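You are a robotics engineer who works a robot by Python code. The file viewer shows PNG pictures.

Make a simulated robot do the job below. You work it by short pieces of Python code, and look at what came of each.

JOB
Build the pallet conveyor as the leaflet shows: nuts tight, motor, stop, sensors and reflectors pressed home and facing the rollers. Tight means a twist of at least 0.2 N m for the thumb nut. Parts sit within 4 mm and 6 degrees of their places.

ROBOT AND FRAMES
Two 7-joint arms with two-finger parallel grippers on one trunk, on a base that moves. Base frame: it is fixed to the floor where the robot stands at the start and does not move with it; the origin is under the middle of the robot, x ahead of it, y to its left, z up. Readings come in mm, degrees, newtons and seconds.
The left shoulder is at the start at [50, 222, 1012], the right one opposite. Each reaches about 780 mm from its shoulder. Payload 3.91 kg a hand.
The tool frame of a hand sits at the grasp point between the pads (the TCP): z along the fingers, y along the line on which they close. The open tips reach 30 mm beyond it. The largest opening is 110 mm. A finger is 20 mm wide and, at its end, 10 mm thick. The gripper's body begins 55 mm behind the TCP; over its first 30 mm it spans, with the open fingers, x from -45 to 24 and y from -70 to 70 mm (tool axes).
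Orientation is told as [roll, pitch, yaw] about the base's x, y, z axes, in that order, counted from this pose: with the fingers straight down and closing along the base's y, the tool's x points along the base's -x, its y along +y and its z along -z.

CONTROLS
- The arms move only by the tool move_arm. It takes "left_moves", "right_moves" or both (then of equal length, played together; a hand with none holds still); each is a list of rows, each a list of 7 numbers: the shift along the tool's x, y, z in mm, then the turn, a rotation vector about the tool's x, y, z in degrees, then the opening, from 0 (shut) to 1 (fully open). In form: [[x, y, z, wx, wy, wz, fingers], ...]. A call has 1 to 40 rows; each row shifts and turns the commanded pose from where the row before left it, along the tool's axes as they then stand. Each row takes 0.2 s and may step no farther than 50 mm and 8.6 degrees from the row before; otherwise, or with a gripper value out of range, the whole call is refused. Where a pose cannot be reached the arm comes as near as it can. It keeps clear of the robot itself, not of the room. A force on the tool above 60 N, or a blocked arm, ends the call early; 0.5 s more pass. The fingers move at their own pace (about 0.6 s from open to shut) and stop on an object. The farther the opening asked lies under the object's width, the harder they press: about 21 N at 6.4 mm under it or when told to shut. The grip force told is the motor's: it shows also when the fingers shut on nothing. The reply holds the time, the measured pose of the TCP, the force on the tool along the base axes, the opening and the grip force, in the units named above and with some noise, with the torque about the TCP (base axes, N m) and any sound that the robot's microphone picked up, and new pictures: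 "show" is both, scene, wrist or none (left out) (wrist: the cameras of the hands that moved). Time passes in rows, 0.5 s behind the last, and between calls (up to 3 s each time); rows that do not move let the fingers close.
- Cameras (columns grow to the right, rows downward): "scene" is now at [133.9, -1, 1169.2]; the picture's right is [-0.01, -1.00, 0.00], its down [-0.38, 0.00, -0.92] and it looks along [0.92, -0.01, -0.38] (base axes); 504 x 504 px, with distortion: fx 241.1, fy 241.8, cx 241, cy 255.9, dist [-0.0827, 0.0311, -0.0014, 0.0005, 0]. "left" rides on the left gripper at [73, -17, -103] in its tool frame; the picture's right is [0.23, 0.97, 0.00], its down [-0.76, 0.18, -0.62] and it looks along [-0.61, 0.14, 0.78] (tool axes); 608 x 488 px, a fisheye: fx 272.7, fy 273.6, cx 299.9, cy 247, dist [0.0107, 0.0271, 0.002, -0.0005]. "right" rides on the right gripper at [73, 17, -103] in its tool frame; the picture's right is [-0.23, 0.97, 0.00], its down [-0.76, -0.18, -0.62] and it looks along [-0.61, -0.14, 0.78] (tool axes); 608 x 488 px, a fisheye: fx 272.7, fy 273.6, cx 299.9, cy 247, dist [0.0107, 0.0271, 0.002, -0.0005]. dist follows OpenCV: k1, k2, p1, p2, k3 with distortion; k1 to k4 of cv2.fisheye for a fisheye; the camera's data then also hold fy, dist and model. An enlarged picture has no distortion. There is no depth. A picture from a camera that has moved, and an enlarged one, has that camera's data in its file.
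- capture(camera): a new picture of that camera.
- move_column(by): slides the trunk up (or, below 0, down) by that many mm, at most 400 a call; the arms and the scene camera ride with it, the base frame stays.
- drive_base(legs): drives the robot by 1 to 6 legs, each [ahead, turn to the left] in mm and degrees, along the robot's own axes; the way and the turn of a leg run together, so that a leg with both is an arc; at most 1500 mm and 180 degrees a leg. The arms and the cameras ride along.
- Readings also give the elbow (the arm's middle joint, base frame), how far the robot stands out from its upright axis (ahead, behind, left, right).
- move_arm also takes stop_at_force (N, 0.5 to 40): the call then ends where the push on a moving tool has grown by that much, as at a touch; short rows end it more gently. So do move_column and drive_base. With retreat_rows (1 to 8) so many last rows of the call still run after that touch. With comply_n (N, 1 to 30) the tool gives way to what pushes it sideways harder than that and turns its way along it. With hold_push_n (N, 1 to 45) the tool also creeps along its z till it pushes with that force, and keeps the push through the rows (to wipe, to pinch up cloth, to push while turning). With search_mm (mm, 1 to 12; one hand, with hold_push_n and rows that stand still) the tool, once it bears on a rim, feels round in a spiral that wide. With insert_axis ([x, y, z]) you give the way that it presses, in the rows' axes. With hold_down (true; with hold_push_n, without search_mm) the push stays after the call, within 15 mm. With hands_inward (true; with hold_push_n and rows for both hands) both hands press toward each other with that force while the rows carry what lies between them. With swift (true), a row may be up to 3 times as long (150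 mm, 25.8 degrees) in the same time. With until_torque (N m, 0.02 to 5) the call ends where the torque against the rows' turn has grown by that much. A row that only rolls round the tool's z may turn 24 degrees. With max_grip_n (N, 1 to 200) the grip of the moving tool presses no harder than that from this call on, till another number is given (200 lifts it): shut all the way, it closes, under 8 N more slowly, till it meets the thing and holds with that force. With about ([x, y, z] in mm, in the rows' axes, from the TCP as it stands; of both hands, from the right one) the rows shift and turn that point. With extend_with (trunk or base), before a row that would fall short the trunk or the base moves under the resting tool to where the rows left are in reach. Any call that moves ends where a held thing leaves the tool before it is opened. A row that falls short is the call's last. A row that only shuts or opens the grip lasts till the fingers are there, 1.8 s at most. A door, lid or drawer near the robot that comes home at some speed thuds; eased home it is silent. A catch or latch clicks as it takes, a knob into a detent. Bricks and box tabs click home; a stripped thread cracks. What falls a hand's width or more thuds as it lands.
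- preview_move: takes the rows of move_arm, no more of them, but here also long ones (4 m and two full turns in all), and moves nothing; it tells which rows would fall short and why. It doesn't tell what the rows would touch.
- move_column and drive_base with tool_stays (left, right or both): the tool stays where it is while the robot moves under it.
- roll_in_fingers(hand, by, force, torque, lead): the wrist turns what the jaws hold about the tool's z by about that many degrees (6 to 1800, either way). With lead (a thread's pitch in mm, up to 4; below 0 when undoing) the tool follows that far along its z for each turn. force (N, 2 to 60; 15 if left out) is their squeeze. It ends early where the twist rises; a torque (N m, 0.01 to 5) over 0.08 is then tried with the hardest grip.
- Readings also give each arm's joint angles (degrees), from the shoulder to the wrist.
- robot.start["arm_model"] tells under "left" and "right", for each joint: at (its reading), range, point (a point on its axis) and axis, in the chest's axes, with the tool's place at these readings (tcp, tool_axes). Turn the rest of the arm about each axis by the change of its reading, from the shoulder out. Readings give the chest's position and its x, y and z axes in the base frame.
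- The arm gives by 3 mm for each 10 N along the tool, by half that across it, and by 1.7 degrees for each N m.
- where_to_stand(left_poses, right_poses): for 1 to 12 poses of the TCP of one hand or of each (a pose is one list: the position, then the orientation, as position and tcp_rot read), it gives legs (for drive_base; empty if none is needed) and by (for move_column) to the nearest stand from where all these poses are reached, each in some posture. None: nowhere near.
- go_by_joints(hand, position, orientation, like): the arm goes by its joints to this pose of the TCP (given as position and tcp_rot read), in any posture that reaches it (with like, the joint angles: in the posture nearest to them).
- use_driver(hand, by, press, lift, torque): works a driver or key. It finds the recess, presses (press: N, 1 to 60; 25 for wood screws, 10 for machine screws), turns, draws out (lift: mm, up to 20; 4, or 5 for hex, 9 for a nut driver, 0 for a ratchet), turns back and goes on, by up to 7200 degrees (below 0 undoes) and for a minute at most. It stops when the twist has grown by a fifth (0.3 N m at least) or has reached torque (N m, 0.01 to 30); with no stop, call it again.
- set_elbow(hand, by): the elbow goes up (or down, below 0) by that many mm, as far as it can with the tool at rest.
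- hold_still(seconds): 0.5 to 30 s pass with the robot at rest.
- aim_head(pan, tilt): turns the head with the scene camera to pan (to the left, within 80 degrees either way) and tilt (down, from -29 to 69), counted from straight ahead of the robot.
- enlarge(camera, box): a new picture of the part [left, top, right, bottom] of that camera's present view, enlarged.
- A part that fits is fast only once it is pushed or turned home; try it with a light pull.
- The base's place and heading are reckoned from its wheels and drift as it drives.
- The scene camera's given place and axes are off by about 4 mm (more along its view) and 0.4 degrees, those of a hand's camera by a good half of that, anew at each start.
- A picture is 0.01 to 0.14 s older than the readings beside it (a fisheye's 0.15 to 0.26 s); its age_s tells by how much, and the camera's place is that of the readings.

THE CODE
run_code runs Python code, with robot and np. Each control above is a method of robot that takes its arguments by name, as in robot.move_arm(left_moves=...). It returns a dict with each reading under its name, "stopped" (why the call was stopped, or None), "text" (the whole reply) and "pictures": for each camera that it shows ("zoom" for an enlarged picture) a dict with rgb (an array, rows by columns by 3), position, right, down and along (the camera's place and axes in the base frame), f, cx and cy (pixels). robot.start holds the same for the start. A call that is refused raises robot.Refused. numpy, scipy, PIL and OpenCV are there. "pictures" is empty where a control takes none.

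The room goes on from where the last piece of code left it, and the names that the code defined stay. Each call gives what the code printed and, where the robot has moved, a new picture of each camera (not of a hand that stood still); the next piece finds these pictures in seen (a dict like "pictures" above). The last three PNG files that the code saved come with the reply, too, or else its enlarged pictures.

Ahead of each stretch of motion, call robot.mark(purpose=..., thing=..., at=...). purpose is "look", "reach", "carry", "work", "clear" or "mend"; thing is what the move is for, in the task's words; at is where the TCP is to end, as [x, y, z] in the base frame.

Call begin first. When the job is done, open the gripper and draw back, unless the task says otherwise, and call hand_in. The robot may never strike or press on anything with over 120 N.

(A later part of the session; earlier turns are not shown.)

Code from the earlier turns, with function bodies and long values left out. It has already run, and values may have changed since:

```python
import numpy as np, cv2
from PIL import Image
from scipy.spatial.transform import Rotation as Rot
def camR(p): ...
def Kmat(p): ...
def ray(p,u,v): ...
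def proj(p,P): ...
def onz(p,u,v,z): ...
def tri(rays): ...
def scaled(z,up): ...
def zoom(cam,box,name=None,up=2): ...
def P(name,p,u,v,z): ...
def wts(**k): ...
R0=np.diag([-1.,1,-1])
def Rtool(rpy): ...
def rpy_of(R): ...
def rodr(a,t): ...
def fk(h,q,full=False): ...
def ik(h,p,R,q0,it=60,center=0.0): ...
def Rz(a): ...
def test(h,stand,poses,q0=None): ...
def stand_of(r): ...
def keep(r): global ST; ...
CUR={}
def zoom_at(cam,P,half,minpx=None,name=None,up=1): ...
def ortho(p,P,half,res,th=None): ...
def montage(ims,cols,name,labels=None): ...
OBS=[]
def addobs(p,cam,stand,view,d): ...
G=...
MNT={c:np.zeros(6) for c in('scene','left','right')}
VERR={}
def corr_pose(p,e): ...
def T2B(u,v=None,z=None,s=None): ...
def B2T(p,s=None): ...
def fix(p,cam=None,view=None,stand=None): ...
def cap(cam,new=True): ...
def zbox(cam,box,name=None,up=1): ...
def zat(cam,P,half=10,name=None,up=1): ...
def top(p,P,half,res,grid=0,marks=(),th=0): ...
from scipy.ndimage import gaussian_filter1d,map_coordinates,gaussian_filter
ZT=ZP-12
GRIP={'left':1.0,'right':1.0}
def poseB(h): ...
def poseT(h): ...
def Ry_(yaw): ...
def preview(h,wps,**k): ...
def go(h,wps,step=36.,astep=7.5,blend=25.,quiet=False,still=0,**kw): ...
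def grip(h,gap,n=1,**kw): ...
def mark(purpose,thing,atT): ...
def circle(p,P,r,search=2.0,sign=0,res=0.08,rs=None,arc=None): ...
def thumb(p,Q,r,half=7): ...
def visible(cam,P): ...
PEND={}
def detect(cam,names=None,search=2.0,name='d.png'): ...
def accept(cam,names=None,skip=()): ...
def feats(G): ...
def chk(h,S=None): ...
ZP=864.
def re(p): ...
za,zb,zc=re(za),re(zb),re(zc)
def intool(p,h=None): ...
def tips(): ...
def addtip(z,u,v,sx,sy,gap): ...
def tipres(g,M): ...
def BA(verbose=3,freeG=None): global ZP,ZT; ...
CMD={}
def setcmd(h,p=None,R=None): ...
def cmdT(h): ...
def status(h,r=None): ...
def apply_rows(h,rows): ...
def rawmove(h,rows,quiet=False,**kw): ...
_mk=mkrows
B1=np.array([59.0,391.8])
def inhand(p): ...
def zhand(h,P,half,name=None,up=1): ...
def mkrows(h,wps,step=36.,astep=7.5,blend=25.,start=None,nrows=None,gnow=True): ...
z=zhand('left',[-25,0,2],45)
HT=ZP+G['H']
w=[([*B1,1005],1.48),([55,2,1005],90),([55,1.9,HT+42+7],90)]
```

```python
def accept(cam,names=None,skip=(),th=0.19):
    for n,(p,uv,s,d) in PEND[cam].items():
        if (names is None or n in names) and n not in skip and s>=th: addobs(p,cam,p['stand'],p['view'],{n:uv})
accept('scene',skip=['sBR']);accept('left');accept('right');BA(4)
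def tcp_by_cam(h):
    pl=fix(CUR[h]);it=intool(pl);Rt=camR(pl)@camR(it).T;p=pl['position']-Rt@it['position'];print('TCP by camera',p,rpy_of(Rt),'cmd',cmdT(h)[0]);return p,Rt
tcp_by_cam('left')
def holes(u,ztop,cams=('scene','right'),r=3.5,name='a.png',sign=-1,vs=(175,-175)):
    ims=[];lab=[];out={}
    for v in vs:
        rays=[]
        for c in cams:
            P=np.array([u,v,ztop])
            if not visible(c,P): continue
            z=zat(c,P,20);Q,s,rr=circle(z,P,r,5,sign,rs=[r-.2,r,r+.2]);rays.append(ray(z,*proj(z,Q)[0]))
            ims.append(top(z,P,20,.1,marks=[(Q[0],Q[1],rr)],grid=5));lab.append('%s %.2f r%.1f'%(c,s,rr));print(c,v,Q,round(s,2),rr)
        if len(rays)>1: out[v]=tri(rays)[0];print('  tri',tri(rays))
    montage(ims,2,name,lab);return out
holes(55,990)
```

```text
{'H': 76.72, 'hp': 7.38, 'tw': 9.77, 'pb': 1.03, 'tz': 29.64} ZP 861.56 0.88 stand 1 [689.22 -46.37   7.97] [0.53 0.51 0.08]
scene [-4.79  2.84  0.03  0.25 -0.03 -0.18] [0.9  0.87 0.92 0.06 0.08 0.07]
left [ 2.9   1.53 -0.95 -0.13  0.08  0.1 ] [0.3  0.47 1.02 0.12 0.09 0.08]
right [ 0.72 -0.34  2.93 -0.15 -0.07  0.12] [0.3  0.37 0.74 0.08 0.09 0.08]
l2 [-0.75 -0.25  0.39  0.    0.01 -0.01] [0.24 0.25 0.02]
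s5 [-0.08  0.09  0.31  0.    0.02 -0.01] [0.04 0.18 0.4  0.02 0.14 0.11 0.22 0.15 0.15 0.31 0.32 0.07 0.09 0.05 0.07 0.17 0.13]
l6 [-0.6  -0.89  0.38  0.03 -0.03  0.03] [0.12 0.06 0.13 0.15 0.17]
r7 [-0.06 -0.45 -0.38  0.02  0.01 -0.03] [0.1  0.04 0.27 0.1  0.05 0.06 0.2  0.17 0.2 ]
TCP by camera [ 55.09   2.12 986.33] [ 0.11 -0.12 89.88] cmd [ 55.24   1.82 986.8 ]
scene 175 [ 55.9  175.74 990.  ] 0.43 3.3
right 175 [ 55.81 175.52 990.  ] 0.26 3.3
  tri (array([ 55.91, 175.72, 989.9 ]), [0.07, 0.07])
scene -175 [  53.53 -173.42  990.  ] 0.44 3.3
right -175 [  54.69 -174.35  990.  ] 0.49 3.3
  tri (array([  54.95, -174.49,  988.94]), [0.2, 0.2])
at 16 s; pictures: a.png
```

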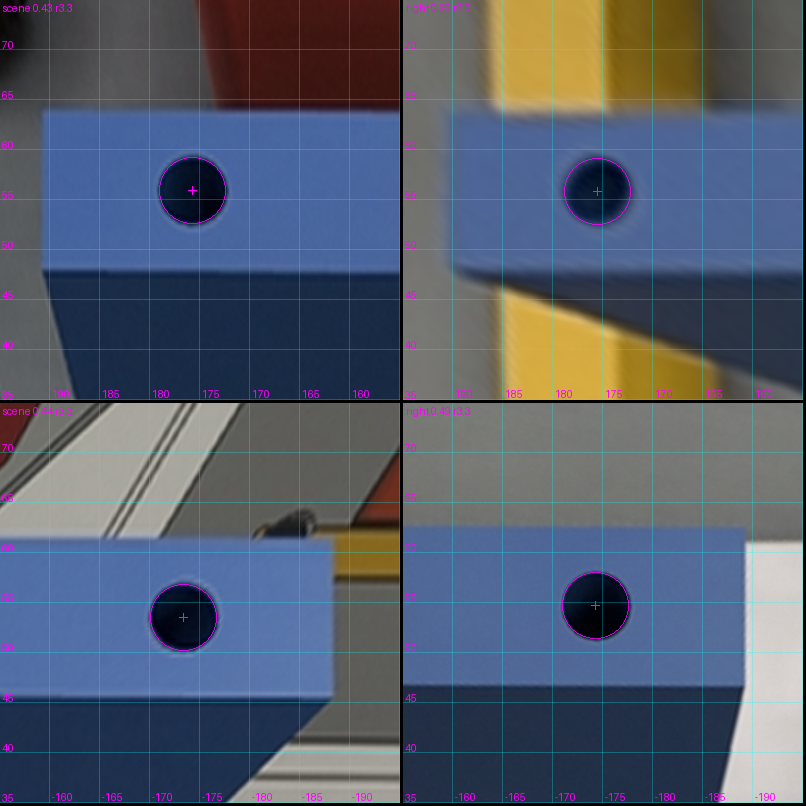

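```python
def trim(h,L,Rr,u,level=True,hh=45):
    """correction that puts the two holes (top centres L,Rr) over the studs at row u"""
    p,R=cmdT(h); d=L-Rr; yaw=np.degrees(np.arctan2(d[0],d[1])); roll=-np.degrees(np.arctan2(d[2],d[1])) if level else 0
    dR=Rot.from_euler('xz',[roll,yaw],degrees=True).as_matrix(); c=(L+Rr)/2
    c2=p+dR@(c-p); sh=np.array([u-c2[0],-c2[1],0]); print('trim',sh,round(yaw,2),round(roll,2))
    return p+sh,dR@R,c2[2]
def line(h,p,R=None,step=5.,gap=None,still=0,quiet=False,**kw):
    p0,R0_=cmdT(h);R=R0_ if R is None else (Ry_(R) if np.isscalar(R) else R);p=np.array(p,float)
    rv=Rot.from_matrix(R0_.T@R).as_rotvec();n=max(1,int(np.ceil(max(np.linalg.norm(p-p0)/step,np.degrees(np.linalg.norm(rv))/7))))
    rows=[];Rc=R0_;g=GRIP[h] if gap is None else gap/110.
    for i in range(n):
        rows.append([*map(float,Rc.T@(p-p0)/n),*map(float,np.degrees(rv)/n),g]);Rc=Rc@Rot.from_rotvec(rv/n).as_matrix()
    return rawmove(h,rows+[[0,0,0,0,0,0,g]]*still,quiet,**kw)
p,R,zt=trim('left',np.array([55.91,175.72,989.9]),np.array([54.95,-174.49,988.94]),55)
r=line('left',p-[0,0,3],R)
r=line('left',p-[0,0,16],R,step=2.5,stop_at_force=6,still=2)
```

```text
trim [-0.43 -0.62  0.  ] 0.16 -0.16
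left T [ 54.79   0.59 982.6 ] rpy [ 0.3  -0.1  90.03] meas-cmd [-0.02 -0.61 -1.2 ] [ 0.26  0.3  -0.11] 
   F [-0.4, -0.7, -6.1] M [-0.01, 0.0, 0.01] gap 16.2 21.2 q [ 105.   -7. -104.   72.  -71.   80.  -14.] elb [ -34.  275. 1222.] cz 1151.7 t 16.8
left T [ 54.98   2.68 973.1 ] rpy [ 0.3  -0.1  90.03] meas-cmd [0.17 1.48 2.3 ] [ 0.26  0.3  -0.11] 
   F [-0.5, -0.6, -6.6] M [0.01, 0.03, -0.02] gap 16.2 21.1 q [ 103.   -8. -105.   72.  -72.   78.  -14.] elb [ -33.  271. 1217.] cz 1151.7 t 18.6
at 19 s; pictures: scene, left
```

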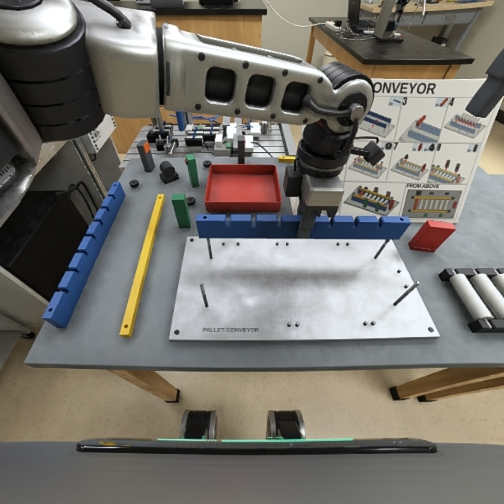

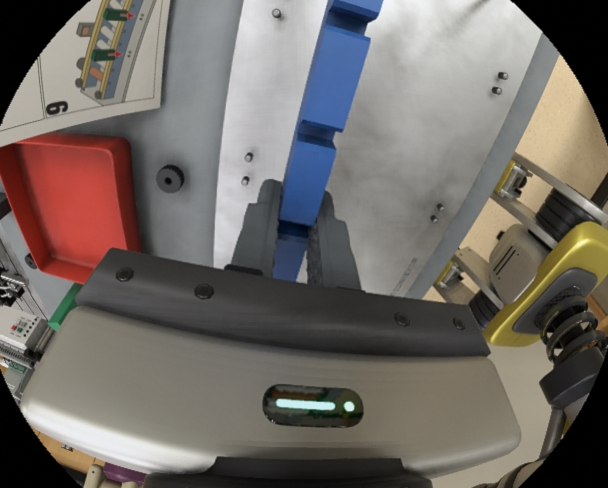

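```python
p,R=cmdT('left')
r=line('left',[p[0],p[1],910],step=5,stop_at_force=10)
if not r['stopped']: r=line('left',[p[0],p[1],899],step=2,stop_at_force=8,still=2)
```

```text
left T [ 55.01   1.46 910.3 ] rpy [ 0.3  -0.1  90.03] meas-cmd [0.2  0.26 0.3 ] [ 0.26  0.3  -0.11] 
   F [0.0, 1.3, -7.7] M [0.0, 0.03, 0.04] gap 16.2 21.0 q [  97.   -9. -110.   71.  -76.   72.  -13.] elb [ -26.  269. 1183.] cz 1153.1 t 21.6
left T [ 55.32   2.23 904.5 ] rpy [ 0.2   0.1  89.93] meas-cmd [0. 0. 0.] [-0.  0. -0.] 
   F [-0.2, 0.0, -4.6] M [-0.17, -0.04, 0.01] gap 16.2 20.8 q [  96.   -9. -111.   71.  -76.   72.  -14.] elb [ -24.  267. 1181.] cz 1153.1 t 23.5
STOPPED stopped in row 7 (left hand): the force on the tool changed by as much as was asked; the commanded pose now lies on the row's line, as far along as the tool got
  > stopped in row 7 (left hand): the force on the tool changed by as much as was asked; the commanded pose now lies on the row's line, as far along as the tool got
at 24 s; pictures: scene, left
```

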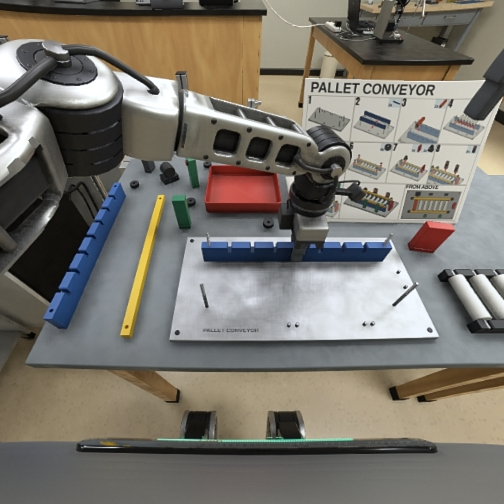

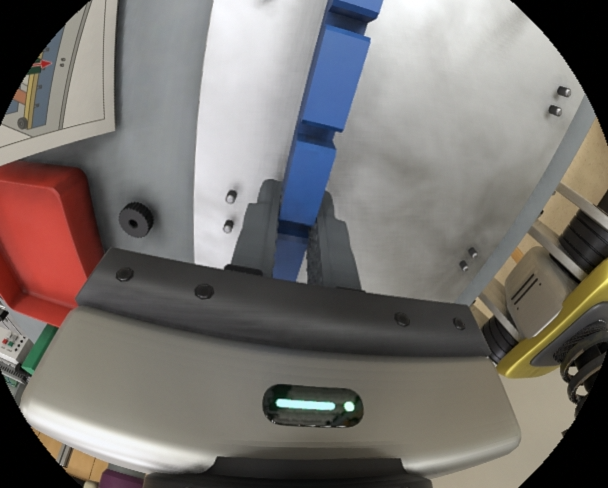

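```python
def rawmove(h,rows,quiet=False,**kw):
    p0,R0_=CMD[h]
    r=keep(robot.move_arm(**{h+'_moves':rows},show='none',**kw)); apply_rows(h,rows)
    if any(k in kw for k in('hold_push_n','comply_n','search_mm')): setcmd(h)
    elif r['stopped']:
        if 'lies on the row' in r['stopped']:
            pm=poseB(h)[0];p,R=p0,R0_;best=None
            for w in rows:
                d=R@np.array(w[:3]);f=np.clip((pm-p)@d/(d@d+1e-9),0,1);e=np.linalg.norm(p+f*d-pm)
                if best is None or e<best[0]: best=(e,p+f*d,R@Rot.from_rotvec(f*np.radians(w[3:6])).as_matrix())
                p=p+d;R=R@Rot.from_rotvec(np.radians(w[3:6])).as_matrix()
            CMD[h]=best[1:]
        else: setcmd(h)
    if not quiet or r['stopped']: status(h,r)
    return r
def status(h,r=None):
    p,R=poseT(h); c,Rc=cmdT(h)
    print(h,'T',p,'rpy',rpy_of(R),'meas-cmd',p-c,np.degrees(Rot.from_matrix(R@Rc.T).as_rotvec()),'\n   F',ST[h+'_ft_force'],'M',ST[h+'_torque'],'gap',ST[h+'_finger_gap'],ST[h+'_finger_force'],'q',np.round(ST[h+'_joint angles']),'elb',np.round(B2T(ST[h+'_elbow'])),'cz',ST['chest position'][2],'t',ST['time'])
    if r is not None:
        known=('time','left_','right_','trunk travel','robot x','stands out','chest','head pan','left joints allow','right joints allow')
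        for l in r['text'].split('\n'):
            if not l.startswith(known): print('  >',l)
setcmd('left',[p[0],p[1],904.2],R)
za,zb,zc=re(za),re(zb),re(zc)
n=onz(za,197.5,497,ZT+45);f=onz(zc,164,463,ZT+45);B2=((n+f)/2)[:2];B2yaw=np.degrees(np.arctan2(*(f-n)[1::-1]));print(B2,B2yaw,np.linalg.norm(f-n))
mark('clear','blue side rail',[55,1,995])
r=grip('left',32,quiet=True)
mark('reach','second blue side rail',[*B2,ZT+42])
r=go('left',[([55,1,1000],None),([*B2,1000],B2yaw),([*B2,925],None),([*B2,ZT+42],None)],blend=30)
```

```text
[ 92.48 439.08] 0.1588298864161214 349.75838500641606
left T [ 94.81 440.89 890.9 ] rpy [0.   0.   0.03] meas-cmd [ 2.33  1.81 -0.66] [-0.    0.   -0.13] 
   F [0.9, 0.1, -0.7] M [0.05, 0.01, 0.02] gap 31.9 0.1 q [  95.   59. -110.   93.  -88.   74. -147.] elb [-147.  578. 1161.] cz 1151.9 t 29.0
at 29 s; pictures: scene, left
```

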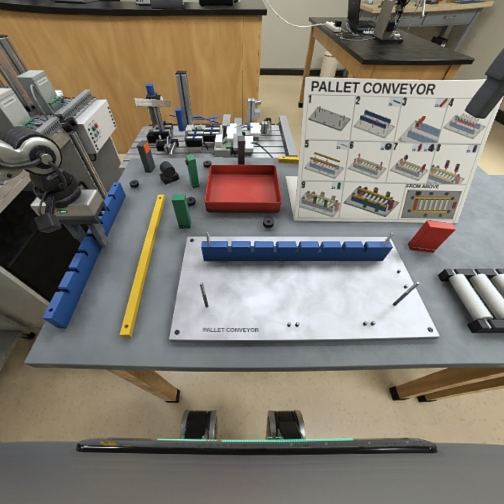

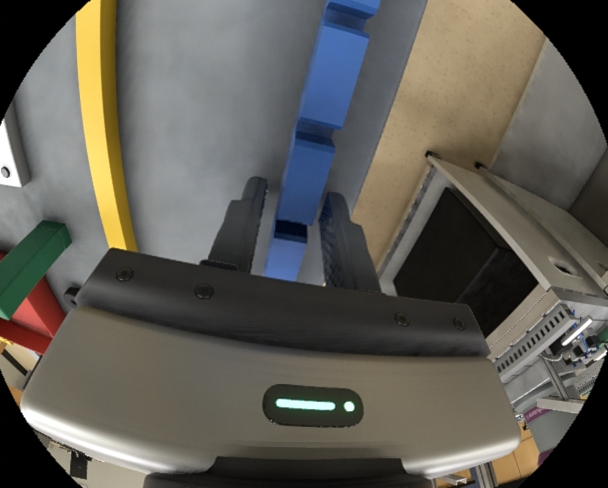

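```python
HT=ZP+G['H']
r=grip('left',0)
mark('carry','second blue side rail',[-55,0,ZP+42])
w=[([*B2,1005],None),([-55,1.5,1005],90),([-55,1.5,HT+42+6],90)]
preview('left',w,blend=30)
r=go('left',w,blend=30,still=2)
for c in('scene','left','right'): cap(c)
detect('scene',search=3,name='b.png');detect('right',search=3,name='c.png')
accept('scene',skip=['sBR']);accept('right');BA(2)
Hs=holes(-55,989.5,r=3.3)
```

```text
left T [ 94.2  440.87 891.1 ] rpy [0.   0.   0.13] meas-cmd [ 1.72  1.8  -0.46] [-0.    0.   -0.03] 
   F [-0.1, -0.3, -0.1] M [-0.05, 0.06, 0.06] gap 15.8 21.3 q [  95.   59. -110.   93.  -88.   74. -146.] elb [-145.  579. 1160.] cz 1151.9 t 29.6
19 rows: every row is in reach
left T [-54.17   2.71 985.6 ] rpy [ 0.2  -0.3  89.53] meas-cmd [ 0.83  1.21 -0.68] [ 0.3   0.2  -0.47] 
   F [-0.1, 0.0, -6.6] M [0.01, -0.02, -0.01] gap 15.9 21.3 q [ 109.   -6. -102.   96.  -71.   75.    6.] elb [ -39.  280. 1246.] cz 1155.5 t 33.9
{'H': 76.79, 'hp': 7.48, 'tw': 9.78, 'pb': 1.07, 'tz': 29.63} ZP 861.56 0.84 stand 1 [689.38 -46.64   7.97] [0.5  0.46 0.08]
s8 [-0.14  0.11  0.19  0.02  0.01 -0.04] [0.18 0.3  0.14 0.2  0.42 0.3  0.3  0.12 0.1  1.22]
r10 [ 0.57 -0.55 -0.45 -0.01 -0.06 -0.03] [0.39 3.4  0.28 0.16 0.27 0.34 0.35 0.47 0.19 0.06 0.2  0.1  0.25 0.23 0.13 0.13]
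scene 175 [-50.89 173.7  989.5 ] 0.47 3.3
scene -175 [ -55.34 -175.31  989.5 ] 0.51 3.3
right -175 [ -54.64 -176.43  989.5 ] 0.33 3.3
  tri (array([ -54.56, -176.47,  988.4 ]), [0.02, 0.02])
at 34 s; pictures: scene, left, b.png, c.png, a.png
```

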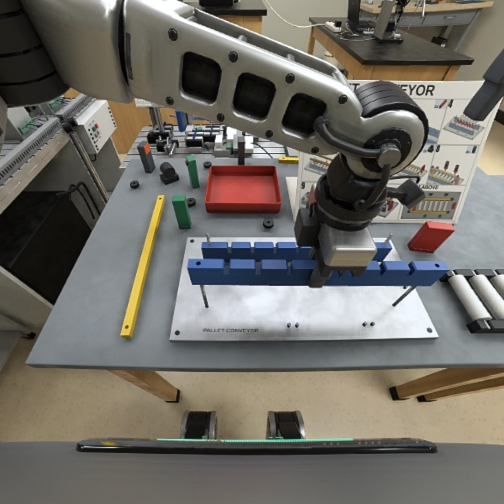

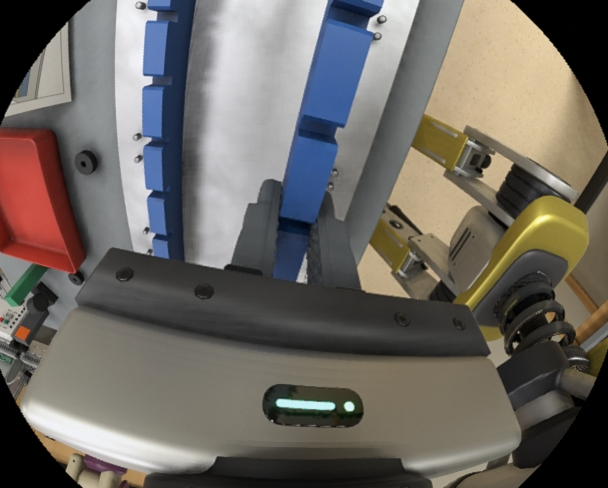

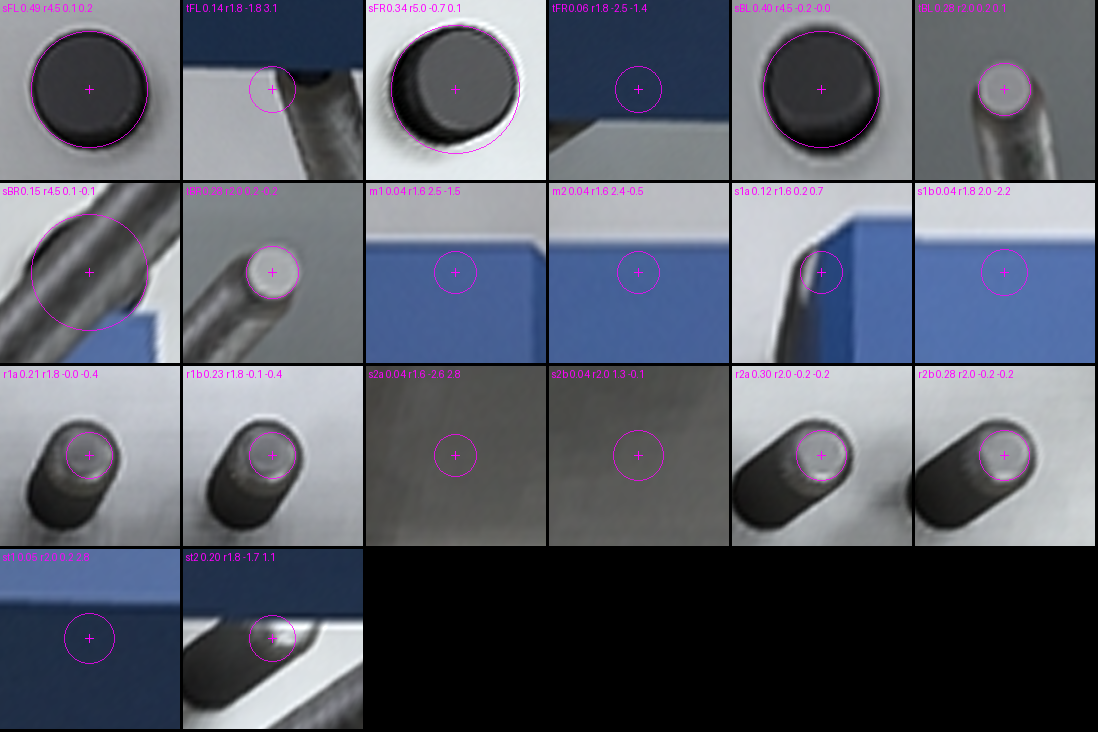

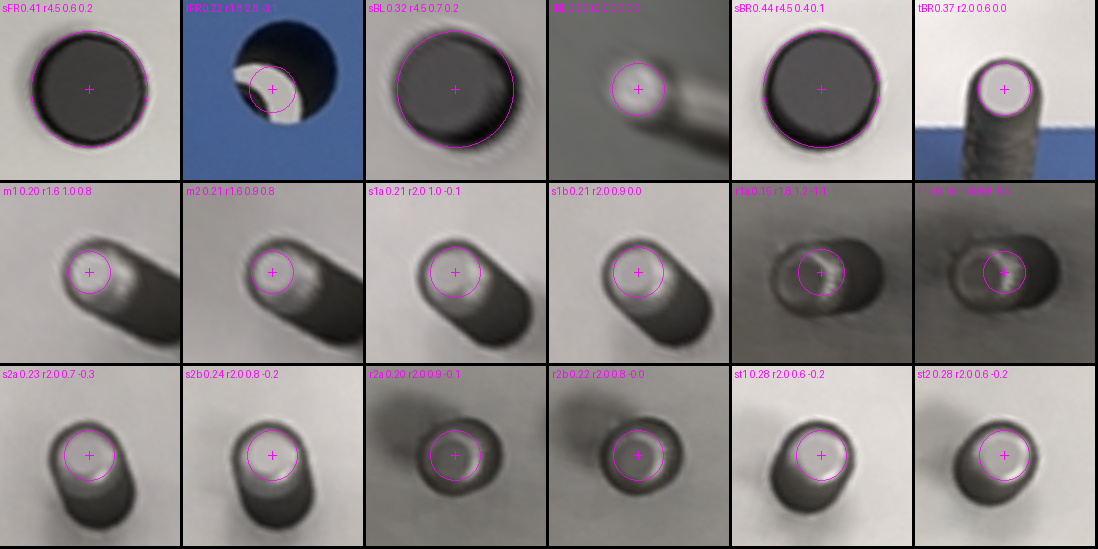

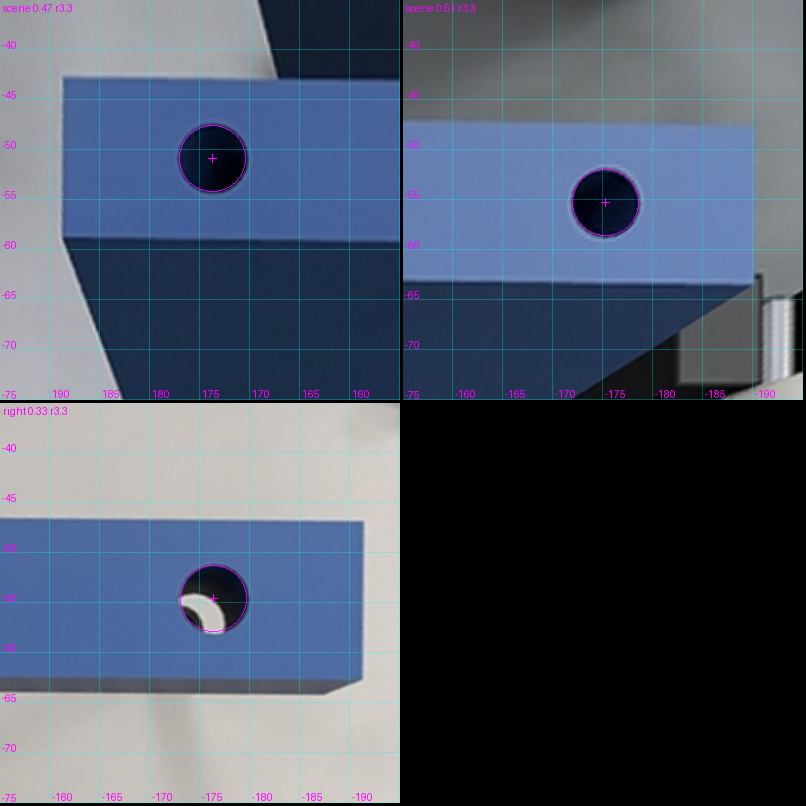

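```python
def prune(th=0.9):
    F=feats(G);k=[]
    for o in OBS:
        pos,R=corr_pose(o[0],MNT[o[1]]+VERR.get(o[3],np.zeros(6)));q=(T2B(F[o[4]]+[0,0,ZP],s=o[2])-pos)@R
        e=np.linalg.norm(np.cross(q,o[5]))
        if e>th: print('drop',o[3],o[4],round(e,2))
        else: k.append(o)
    n=len(OBS)-len(k);OBS[:]=k;return n
prune();BA(2)
Hs=holes(-55,988.5,r=3.3,name='b.png')
print(proj(fix(CUR['right']),[[-51,174,989],[-51,130,989],[-51,90,989]]))
z=zat('right',[-52,130,988.5],70);z2=zat('scene',[-52,130,988.5],70)
montage([top(z,np.array([-52,130,988.5]),(20,70),.12,grid=5),top(z2,np.array([-52,130,988.5]),(20,70),.12,grid=5)],1,'a.png')
```

```text
drop s8 st2 1.22
drop r10 tFR 3.4
{'H': 76.78, 'hp': 7.49, 'tw': 9.77, 'pb': 1.05, 'tz': 29.63} ZP 861.54 0.84 stand 1 [689.27 -46.5    7.96] [0.5  0.46 0.08]
s8 [-0.05  0.09  0.25  0.01  0.   -0.02] [0.2  0.43 0.15 0.14 0.26 0.26 0.27 0.01 0.05]
r10 [ 0.2  -0.31 -0.17  0.02 -0.02 -0.03] [0.19 0.19 0.1  0.27 0.16 0.39 0.49 0.23 0.09 0.28 0.19 0.28 0.17 0.17 0.17]
scene 175 [-50.13 173.82 988.5 ] 0.48 3.3
scene -175 [ -54.77 -176.17  988.5 ] 0.52 3.3
right -175 [ -54.42 -176.82  988.5 ] 0.33 3.3
  tri (array([ -54.36, -176.83,  987.89]), [0.03, 0.03])
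[[557.63  62.24]
 [533.82  60.97]
 [509.79  60.26]]
at 34 s; pictures: b.png, a.png
```

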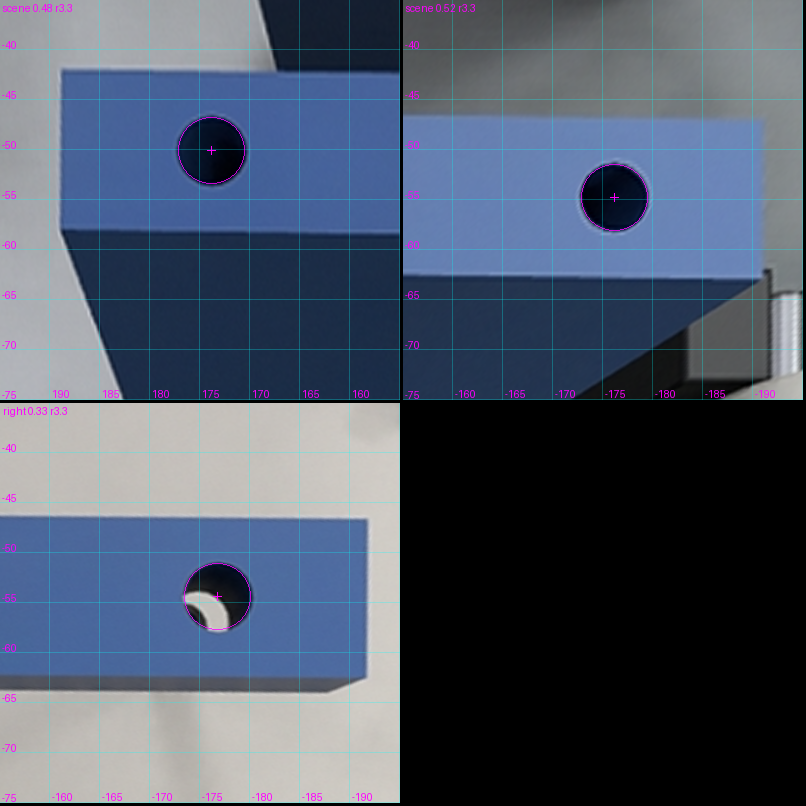

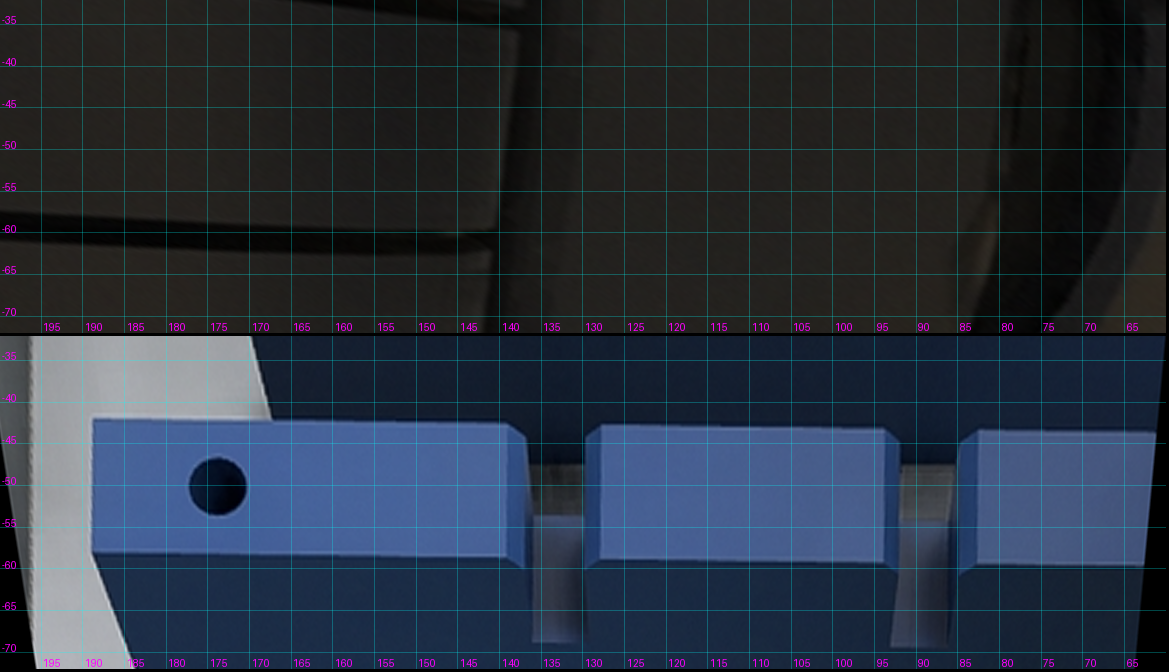

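```python
def edge(p,A,B,search=3.,n=40,sign=0,res=0.05,w=0.6):
    """edge near the segment A-B (3D, horizontal); returns points on that plane"""
    A=np.array(A,float);B=np.array(B,float);d=(B-A)/np.linalg.norm(B-A);nn=np.array([-d[1],d[0],0]);s=np.arange(-search,search,res);out=[]
    img=p['rgb'].astype(float)
    for t in np.linspace(0,1,n):
        c=A+t*(B-A);prof=0
        for k in np.linspace(-w,w,5):
            uv=proj(p,c+k*d+s[:,None]*nn);prof=prof+np.stack([map_coordinates(img[...,j],[uv[:,1],uv[:,0]],order=1) for j in range(3)],1)
        g=gaussian_filter1d(prof,0.2/res,axis=0,order=1);g=np.linalg.norm(g,axis=1) if sign==0 else sign*g.sum(1)
        out.append(np.r_[c+s[g.argmax()]*nn,g.max()])
    return np.array(out)
def rfit(x,y,th=0.15):
    best=None
    for i in range(len(x)):
        for j in range(i+3,len(x)):
            if abs(x[j]-x[i])<1e-6: continue
            a=(y[j]-y[i])/(x[j]-x[i]);m=np.abs(y-y[i]-a*(x-x[i]))<th
            if best is None or m.sum()>best.sum(): best=m
    c=np.polyfit(x[best],y[best],1);return c,int(best.sum())
z=zat('right',[-54,-125,988.3],75)
for u in(-46,-62):
    e=edge(z,[u,-188,988.3],[u,-60,988.3],search=2,n=60);c,n=rfit(e[:,1],e[:,0]);print(u,np.degrees(c[0]),np.polyval(c,[-176.8,173.2]),n)
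detect('left',search=4,name='b.png');accept('left',th=.2);BA(1);prune();tcp_by_cam('left')
zh_=zhand('left',[-40,0,3],55)
for y in(8,-8):
    e=edge(zh_,[-92,y,3],[-14,y,3],search=1.,n=50);c,n=rfit(e[:,0],e[:,1],.08);print(y,np.degrees(c[0]),c[1],n)
montage([top(z,np.array([-54,-125,988.3]),(15,70),.12,grid=5)],1,'a.png')
```

```text
-46 0.4655859185987432 [-46.41 -43.56] 53
-62 0.3806265475593552 [-63.77 -61.44] 60
{'H': 76.8, 'hp': 7.49, 'tw': 9.77, 'pb': 1.06, 'tz': 29.63} ZP 861.53 0.8 stand 1 [689.22 -46.52   7.96] [0.44 0.43 0.08]
l9 [-0.09  0.13 -0.36  0.02  0.05 -0.04] [0.81 0.66 0.27 0.36 0.07 0.08]
TCP by camera [-53.46   2.14 984.8 ] [ 0.27 -0.28 89.56] cmd [-54.97   1.64 986.28]
8 0.034219397762296565 8.155094800541768 40
-8 -0.06535111483918352 -8.084551102569629 37
at 34 s; pictures: b.png, a.png
```

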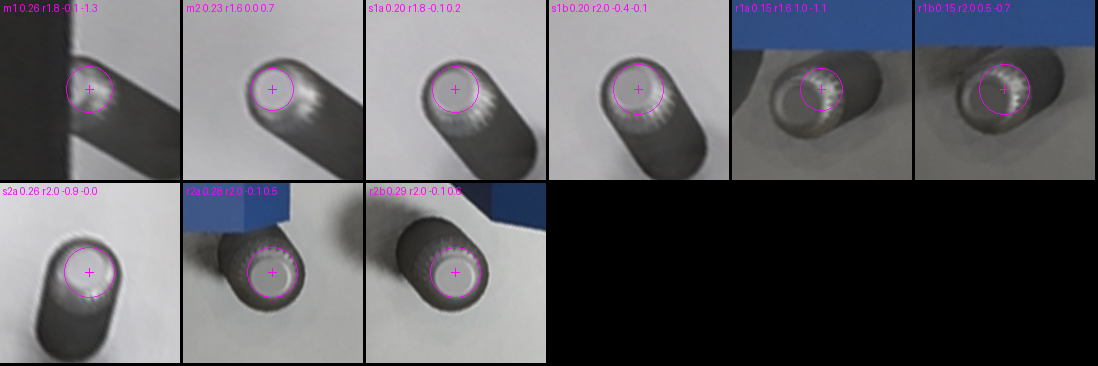

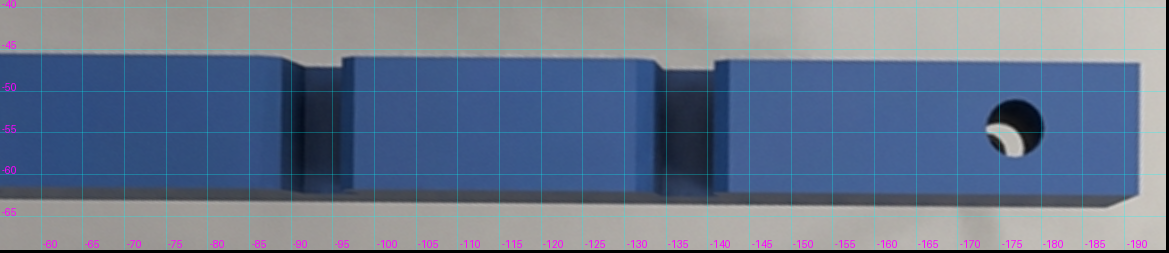

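```python
p,R,zt=trim('left',np.array([-51.6,173.3,990.5]),np.array([-54.36,-176.8,987.9]),-55)
R=Rot.from_euler('y',-0.22,degrees=True).as_matrix()@R
r=line('left',p-[0,0,3],R,still=1)
def railcheck(u,zt):
    for c in('scene','right'): cap(c)
    detect('scene',names=['sFL','sFR','sBL','tBL','tBR','r1a','r1b','r2a','r2b'],search=2,name='b.png');detect('right',names=['sFR','sBL','tBL','sBR','tBR','s2a','s2b','r2a','r2b','st1','st2','s1a','s1b'],search=2,name='b.png')
    accept('scene');accept('right');BA(2)
    Hs=holes(u,zt,r=3.3)
    z=zat('right',[u,-125,zt],75);e=edge(z,[u+8,-186,zt],[u+8,-60,zt],search=2,n=60);c,n=rfit(e[:,1],e[:,0]);print('far edge',np.degrees(c[0]),np.polyval(c,[-175,175])-8,n)
railcheck(-55,986.2)
```

```text
trim [-2.05  1.71  0.  ] 0.45 -0.43
left T [-54.87   4.16 981.5 ] rpy [-0.2   0.2  90.04] meas-cmd [ 2.15  0.81 -1.78] [ 0.23  0.02 -0.42] 
   F [-0.8, 0.6, -7.1] M [0.03, 0.0, 0.01] gap 15.9 21.2 q [ 109.   -6. -103.   97.  -72.   74.    8.] elb [ -37.  281. 1245.] cz 1155.4 t 34.4
{'H': 76.83, 'hp': 7.54, 'tw': 9.78, 'pb': 1.08, 'tz': 29.63} ZP 861.5 0.77 stand 1 [689.26 -46.54   7.96] [0.43 0.4  0.08]
s11 [-0.03  0.09  0.19  0.01  0.   -0.01] [0.19 0.4  0.14 0.15 0.23 0.27 0.23 0.02 0.04]
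r12 [-0.03 -0.2  -0.31  0.02 -0.01 -0.01] [0.22 0.16 0.05 0.23 0.15 0.23 0.23 0.16 0.16 0.11 0.15 0.13 0.13]
scene 175 [-55.57 174.82 986.2 ] 0.48 3.3
scene -175 [ -54.51 -175.63  986.2 ] 0.52 3.3
right -175 [ -53.87 -176.27  986.2 ] 0.31 3.3
  tri (array([ -53.9 , -176.35,  985.46]), [0.09, 0.09])
far edge 0.19028700408190957 [-53.86 -52.7 ] 52
at 34 s; pictures: scene, left, b.png, a.png
```

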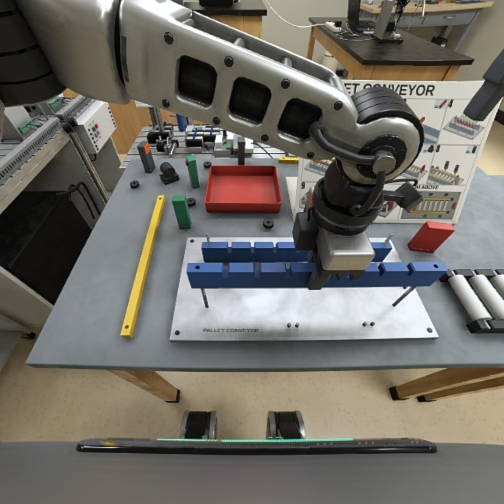

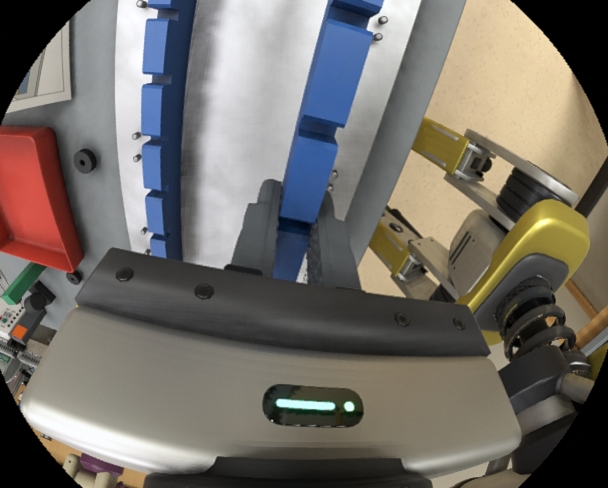

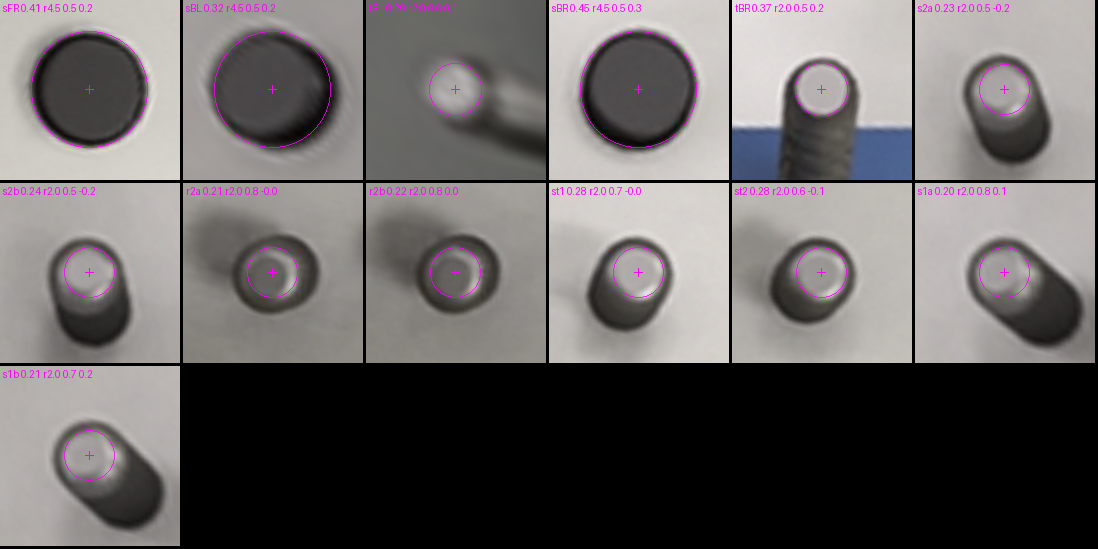

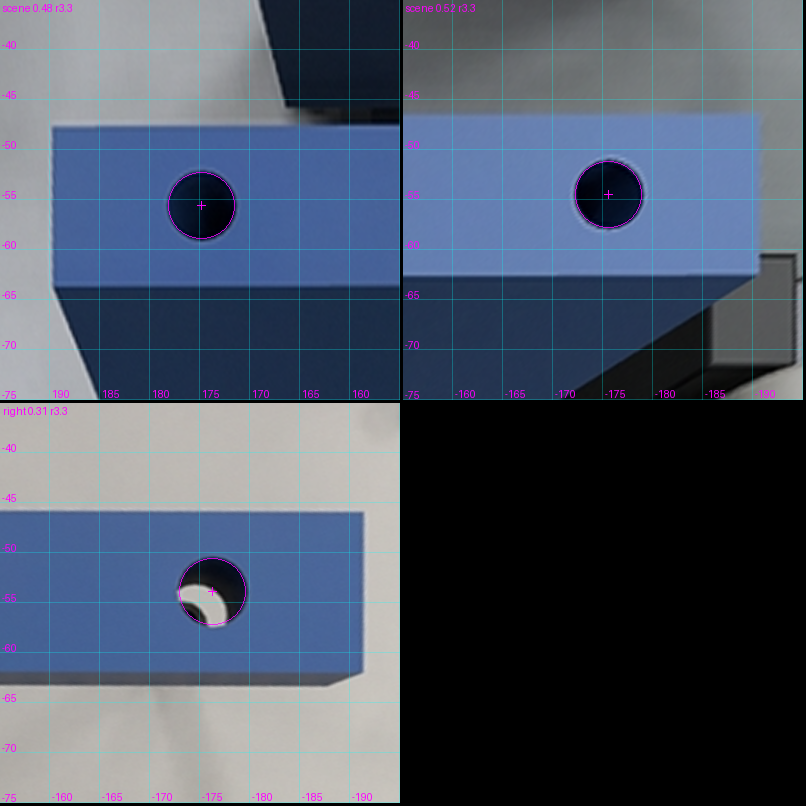

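```python
railcheck(-55,985.3)
cap('left');detect('left',names=['m2','s1a','s1b','s2a','r2a','r2b'],search=4,name='b.png');accept('left',th=.18);BA(1);tcp_by_cam('left')
```

```text
{'H': 76.87, 'hp': 7.55, 'tw': 9.78, 'pb': 1.08, 'tz': 29.62} ZP 861.49 0.75 stand 1 [689.28 -46.54   7.96] [0.42 0.38 0.08]
s13 [-0.11  0.04  0.05  0.    0.02  0.01] [0.23 0.37 0.12 0.13 0.11 0.23 0.24 0.11 0.09]
r14 [-0.09 -0.19 -0.19  0.02 -0.   -0.  ] [0.19 0.1  0.19 0.23 0.21 0.21 0.15 0.14 0.17 0.1  0.16 0.12 0.12]
scene 175 [-54.93 175.07 985.3 ] 0.48 3.3
scene -175 [ -53.97 -176.66  985.3 ] 0.52 3.3
right -175 [ -53.87 -176.4   985.3 ] 0.31 3.3
  tri (array([ -53.97, -176.46,  985.44]), [0.11, 0.11])
far edge 0.19905882962390675 [-53.85 -52.63] 52
{'H': 76.88, 'hp': 7.55, 'tw': 9.77, 'pb': 1.08, 'tz': 29.63} ZP 861.44 0.73 stand 1 [689.17 -46.59   7.97] [0.38 0.36 0.08]
l15 [-0.36  0.14 -0.26  0.08  0.01  0.03] [0.37 0.15 0.16 0.3  0.34 0.14]
TCP by camera [-54.78   3.18 982.32] [-0.29  0.22 90.07] cmd [-56.97   3.43 983.28]
at 34 s; pictures: a.png, b.png
```

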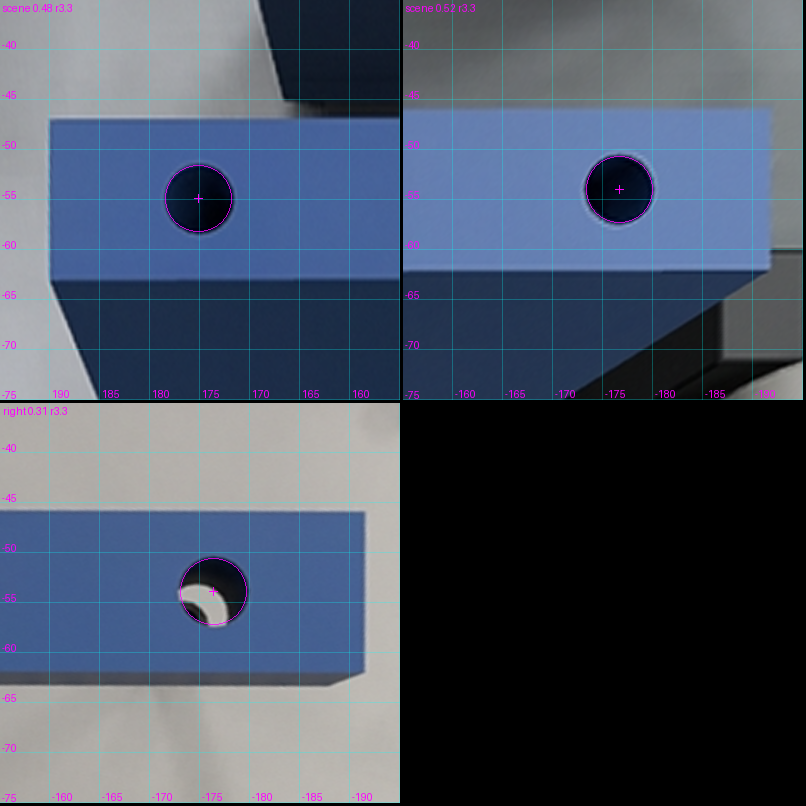

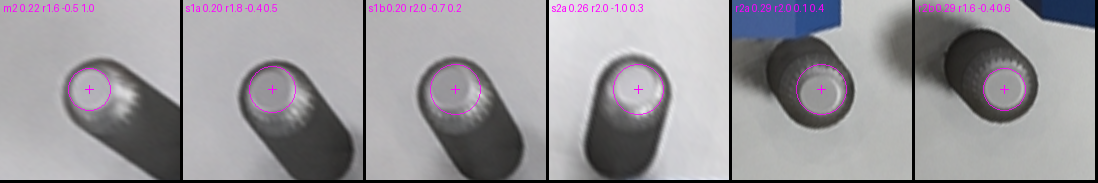

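```python
print({c:CUR[c]['age_s'] for c in CUR})
OBS[:]=[o for o in OBS if o[3] not in('r12','r14','l15','s13')]
r=keep(robot.hold_still(seconds=0.5));status('left',r)
railcheck(-55,986.5)
```

```text
{'scene': 0.037, 'left': 0.169, 'right': 0.223}
left T [-54.73   4.12 981.4 ] rpy [-0.2   0.2  89.93] meas-cmd [ 2.24  0.7  -1.88] [ 0.23  0.02 -0.52] 
   F [-0.4, -0.1, -6.0] M [0.01, 0.0, -0.03] gap 15.9 20.6 q [ 109.   -6. -103.   97.  -72.   74.    8.] elb [ -37.  281. 1245.] cz 1155.4 t 34.9
{'H': 76.87, 'hp': 7.56, 'tw': 9.78, 'pb': 1.08, 'tz': 29.62} ZP 861.48 0.77 stand 1 [689.27 -46.55   7.96] [0.43 0.4  0.08]
s16 [-0.03  0.06  0.13  0.01  0.   -0.  ] [0.1  0.39 0.1  0.15 0.23 0.21 0.23 0.02 0.08]
r17 [ 0.01 -0.22 -0.4   0.02 -0.   -0.  ] [0.21 0.16 0.21 0.21 0.16 0.19 0.14 0.2  0.17 0.07 0.17 0.13 0.04]
scene 175 [-55.41 174.69 986.5 ] 0.48 3.3
scene -175 [ -55.15 -175.18  986.5 ] 0.52 3.3
right -175 [ -54.99 -175.38  986.5 ] 0.39 3.3
  tri (array([ -54.99, -175.39,  986.29]), [0.01, 0.01])
far edge -0.03428514983224481 [-54.95 -55.16] 52
at 35 s; pictures: scene, b.png, a.png
```

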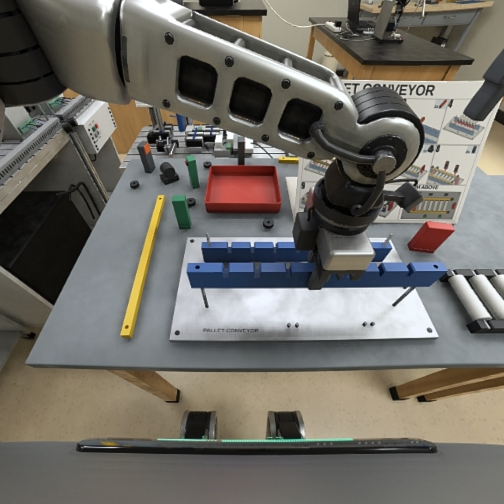

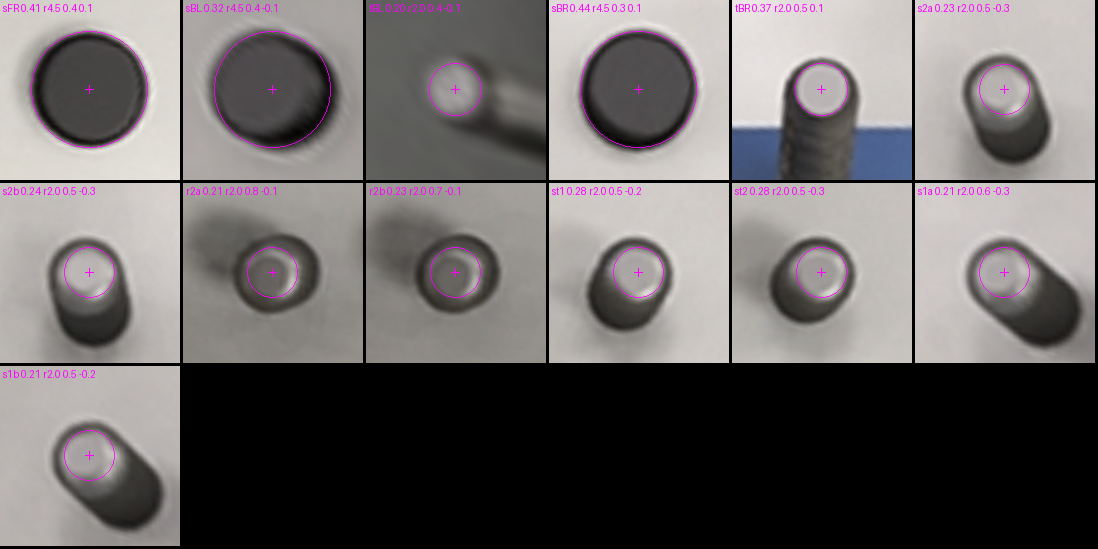

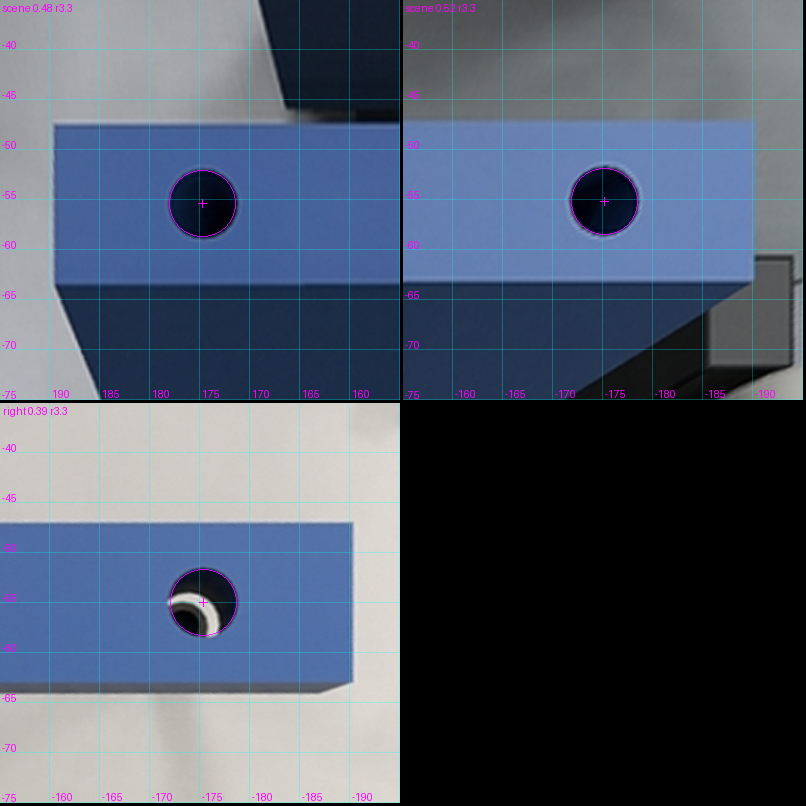

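```python
p,R=cmdT('left');p=p+[0.1,0.3,0]
r=line('left',[p[0],p[1],p[2]-9],step=2.5,stop_at_force=6)
if not r['stopped']: r=line('left',[p[0],p[1],909],step=5,stop_at_force=10)
if not r['stopped']: r=line('left',[p[0],p[1],899],step=2,stop_at_force=8)
```

```text
left T [-54.09   4.28 974.1 ] rpy [-0.2   0.1  89.94] meas-cmd [ 2.87  0.6  -0.18] [ 0.33  0.02 -0.52] 
   F [0.1, -0.6, -7.1] M [0.04, 0.0, -0.01] gap 15.9 20.9 q [ 108.   -6. -104.   97.  -73.   73.    8.] elb [ -37.  283. 1244.] cz 1155.4 t 36.0
left T [-54.62   4.15 908.7 ] rpy [-0.2   0.2  89.94] meas-cmd [ 2.35  0.47 -0.3 ] [ 0.23  0.02 -0.52] 
   F [0.0, 0.1, -7.3] M [0.06, 0.04, 0.01] gap 15.9 20.7 q [ 102.   -8. -111.   96.  -80.   67.   10.] elb [ -30.  270. 1208.] cz 1155.4 t 39.2
left T [-55.48   3.06 901.5 ] rpy [-0.2   0.2  89.94] meas-cmd [ 1.49 -0.62 -0.  ] [ 0.23  0.02 -0.52] 
   F [-0.5, 0.6, -5.7] M [-0.03, 0.0, -0.02] gap 15.9 21.0 q [ 101.   -8. -111.   96.  -80.   66.   10.] elb [ -30.  268. 1203.] cz 1155.4 t 40.9
  > stopped in row 5 (left hand): the force on the tool changed by as much as was asked; the commanded pose now lies on the row's line, as far along as the tool got
at 41 s; pictures: scene, left
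```

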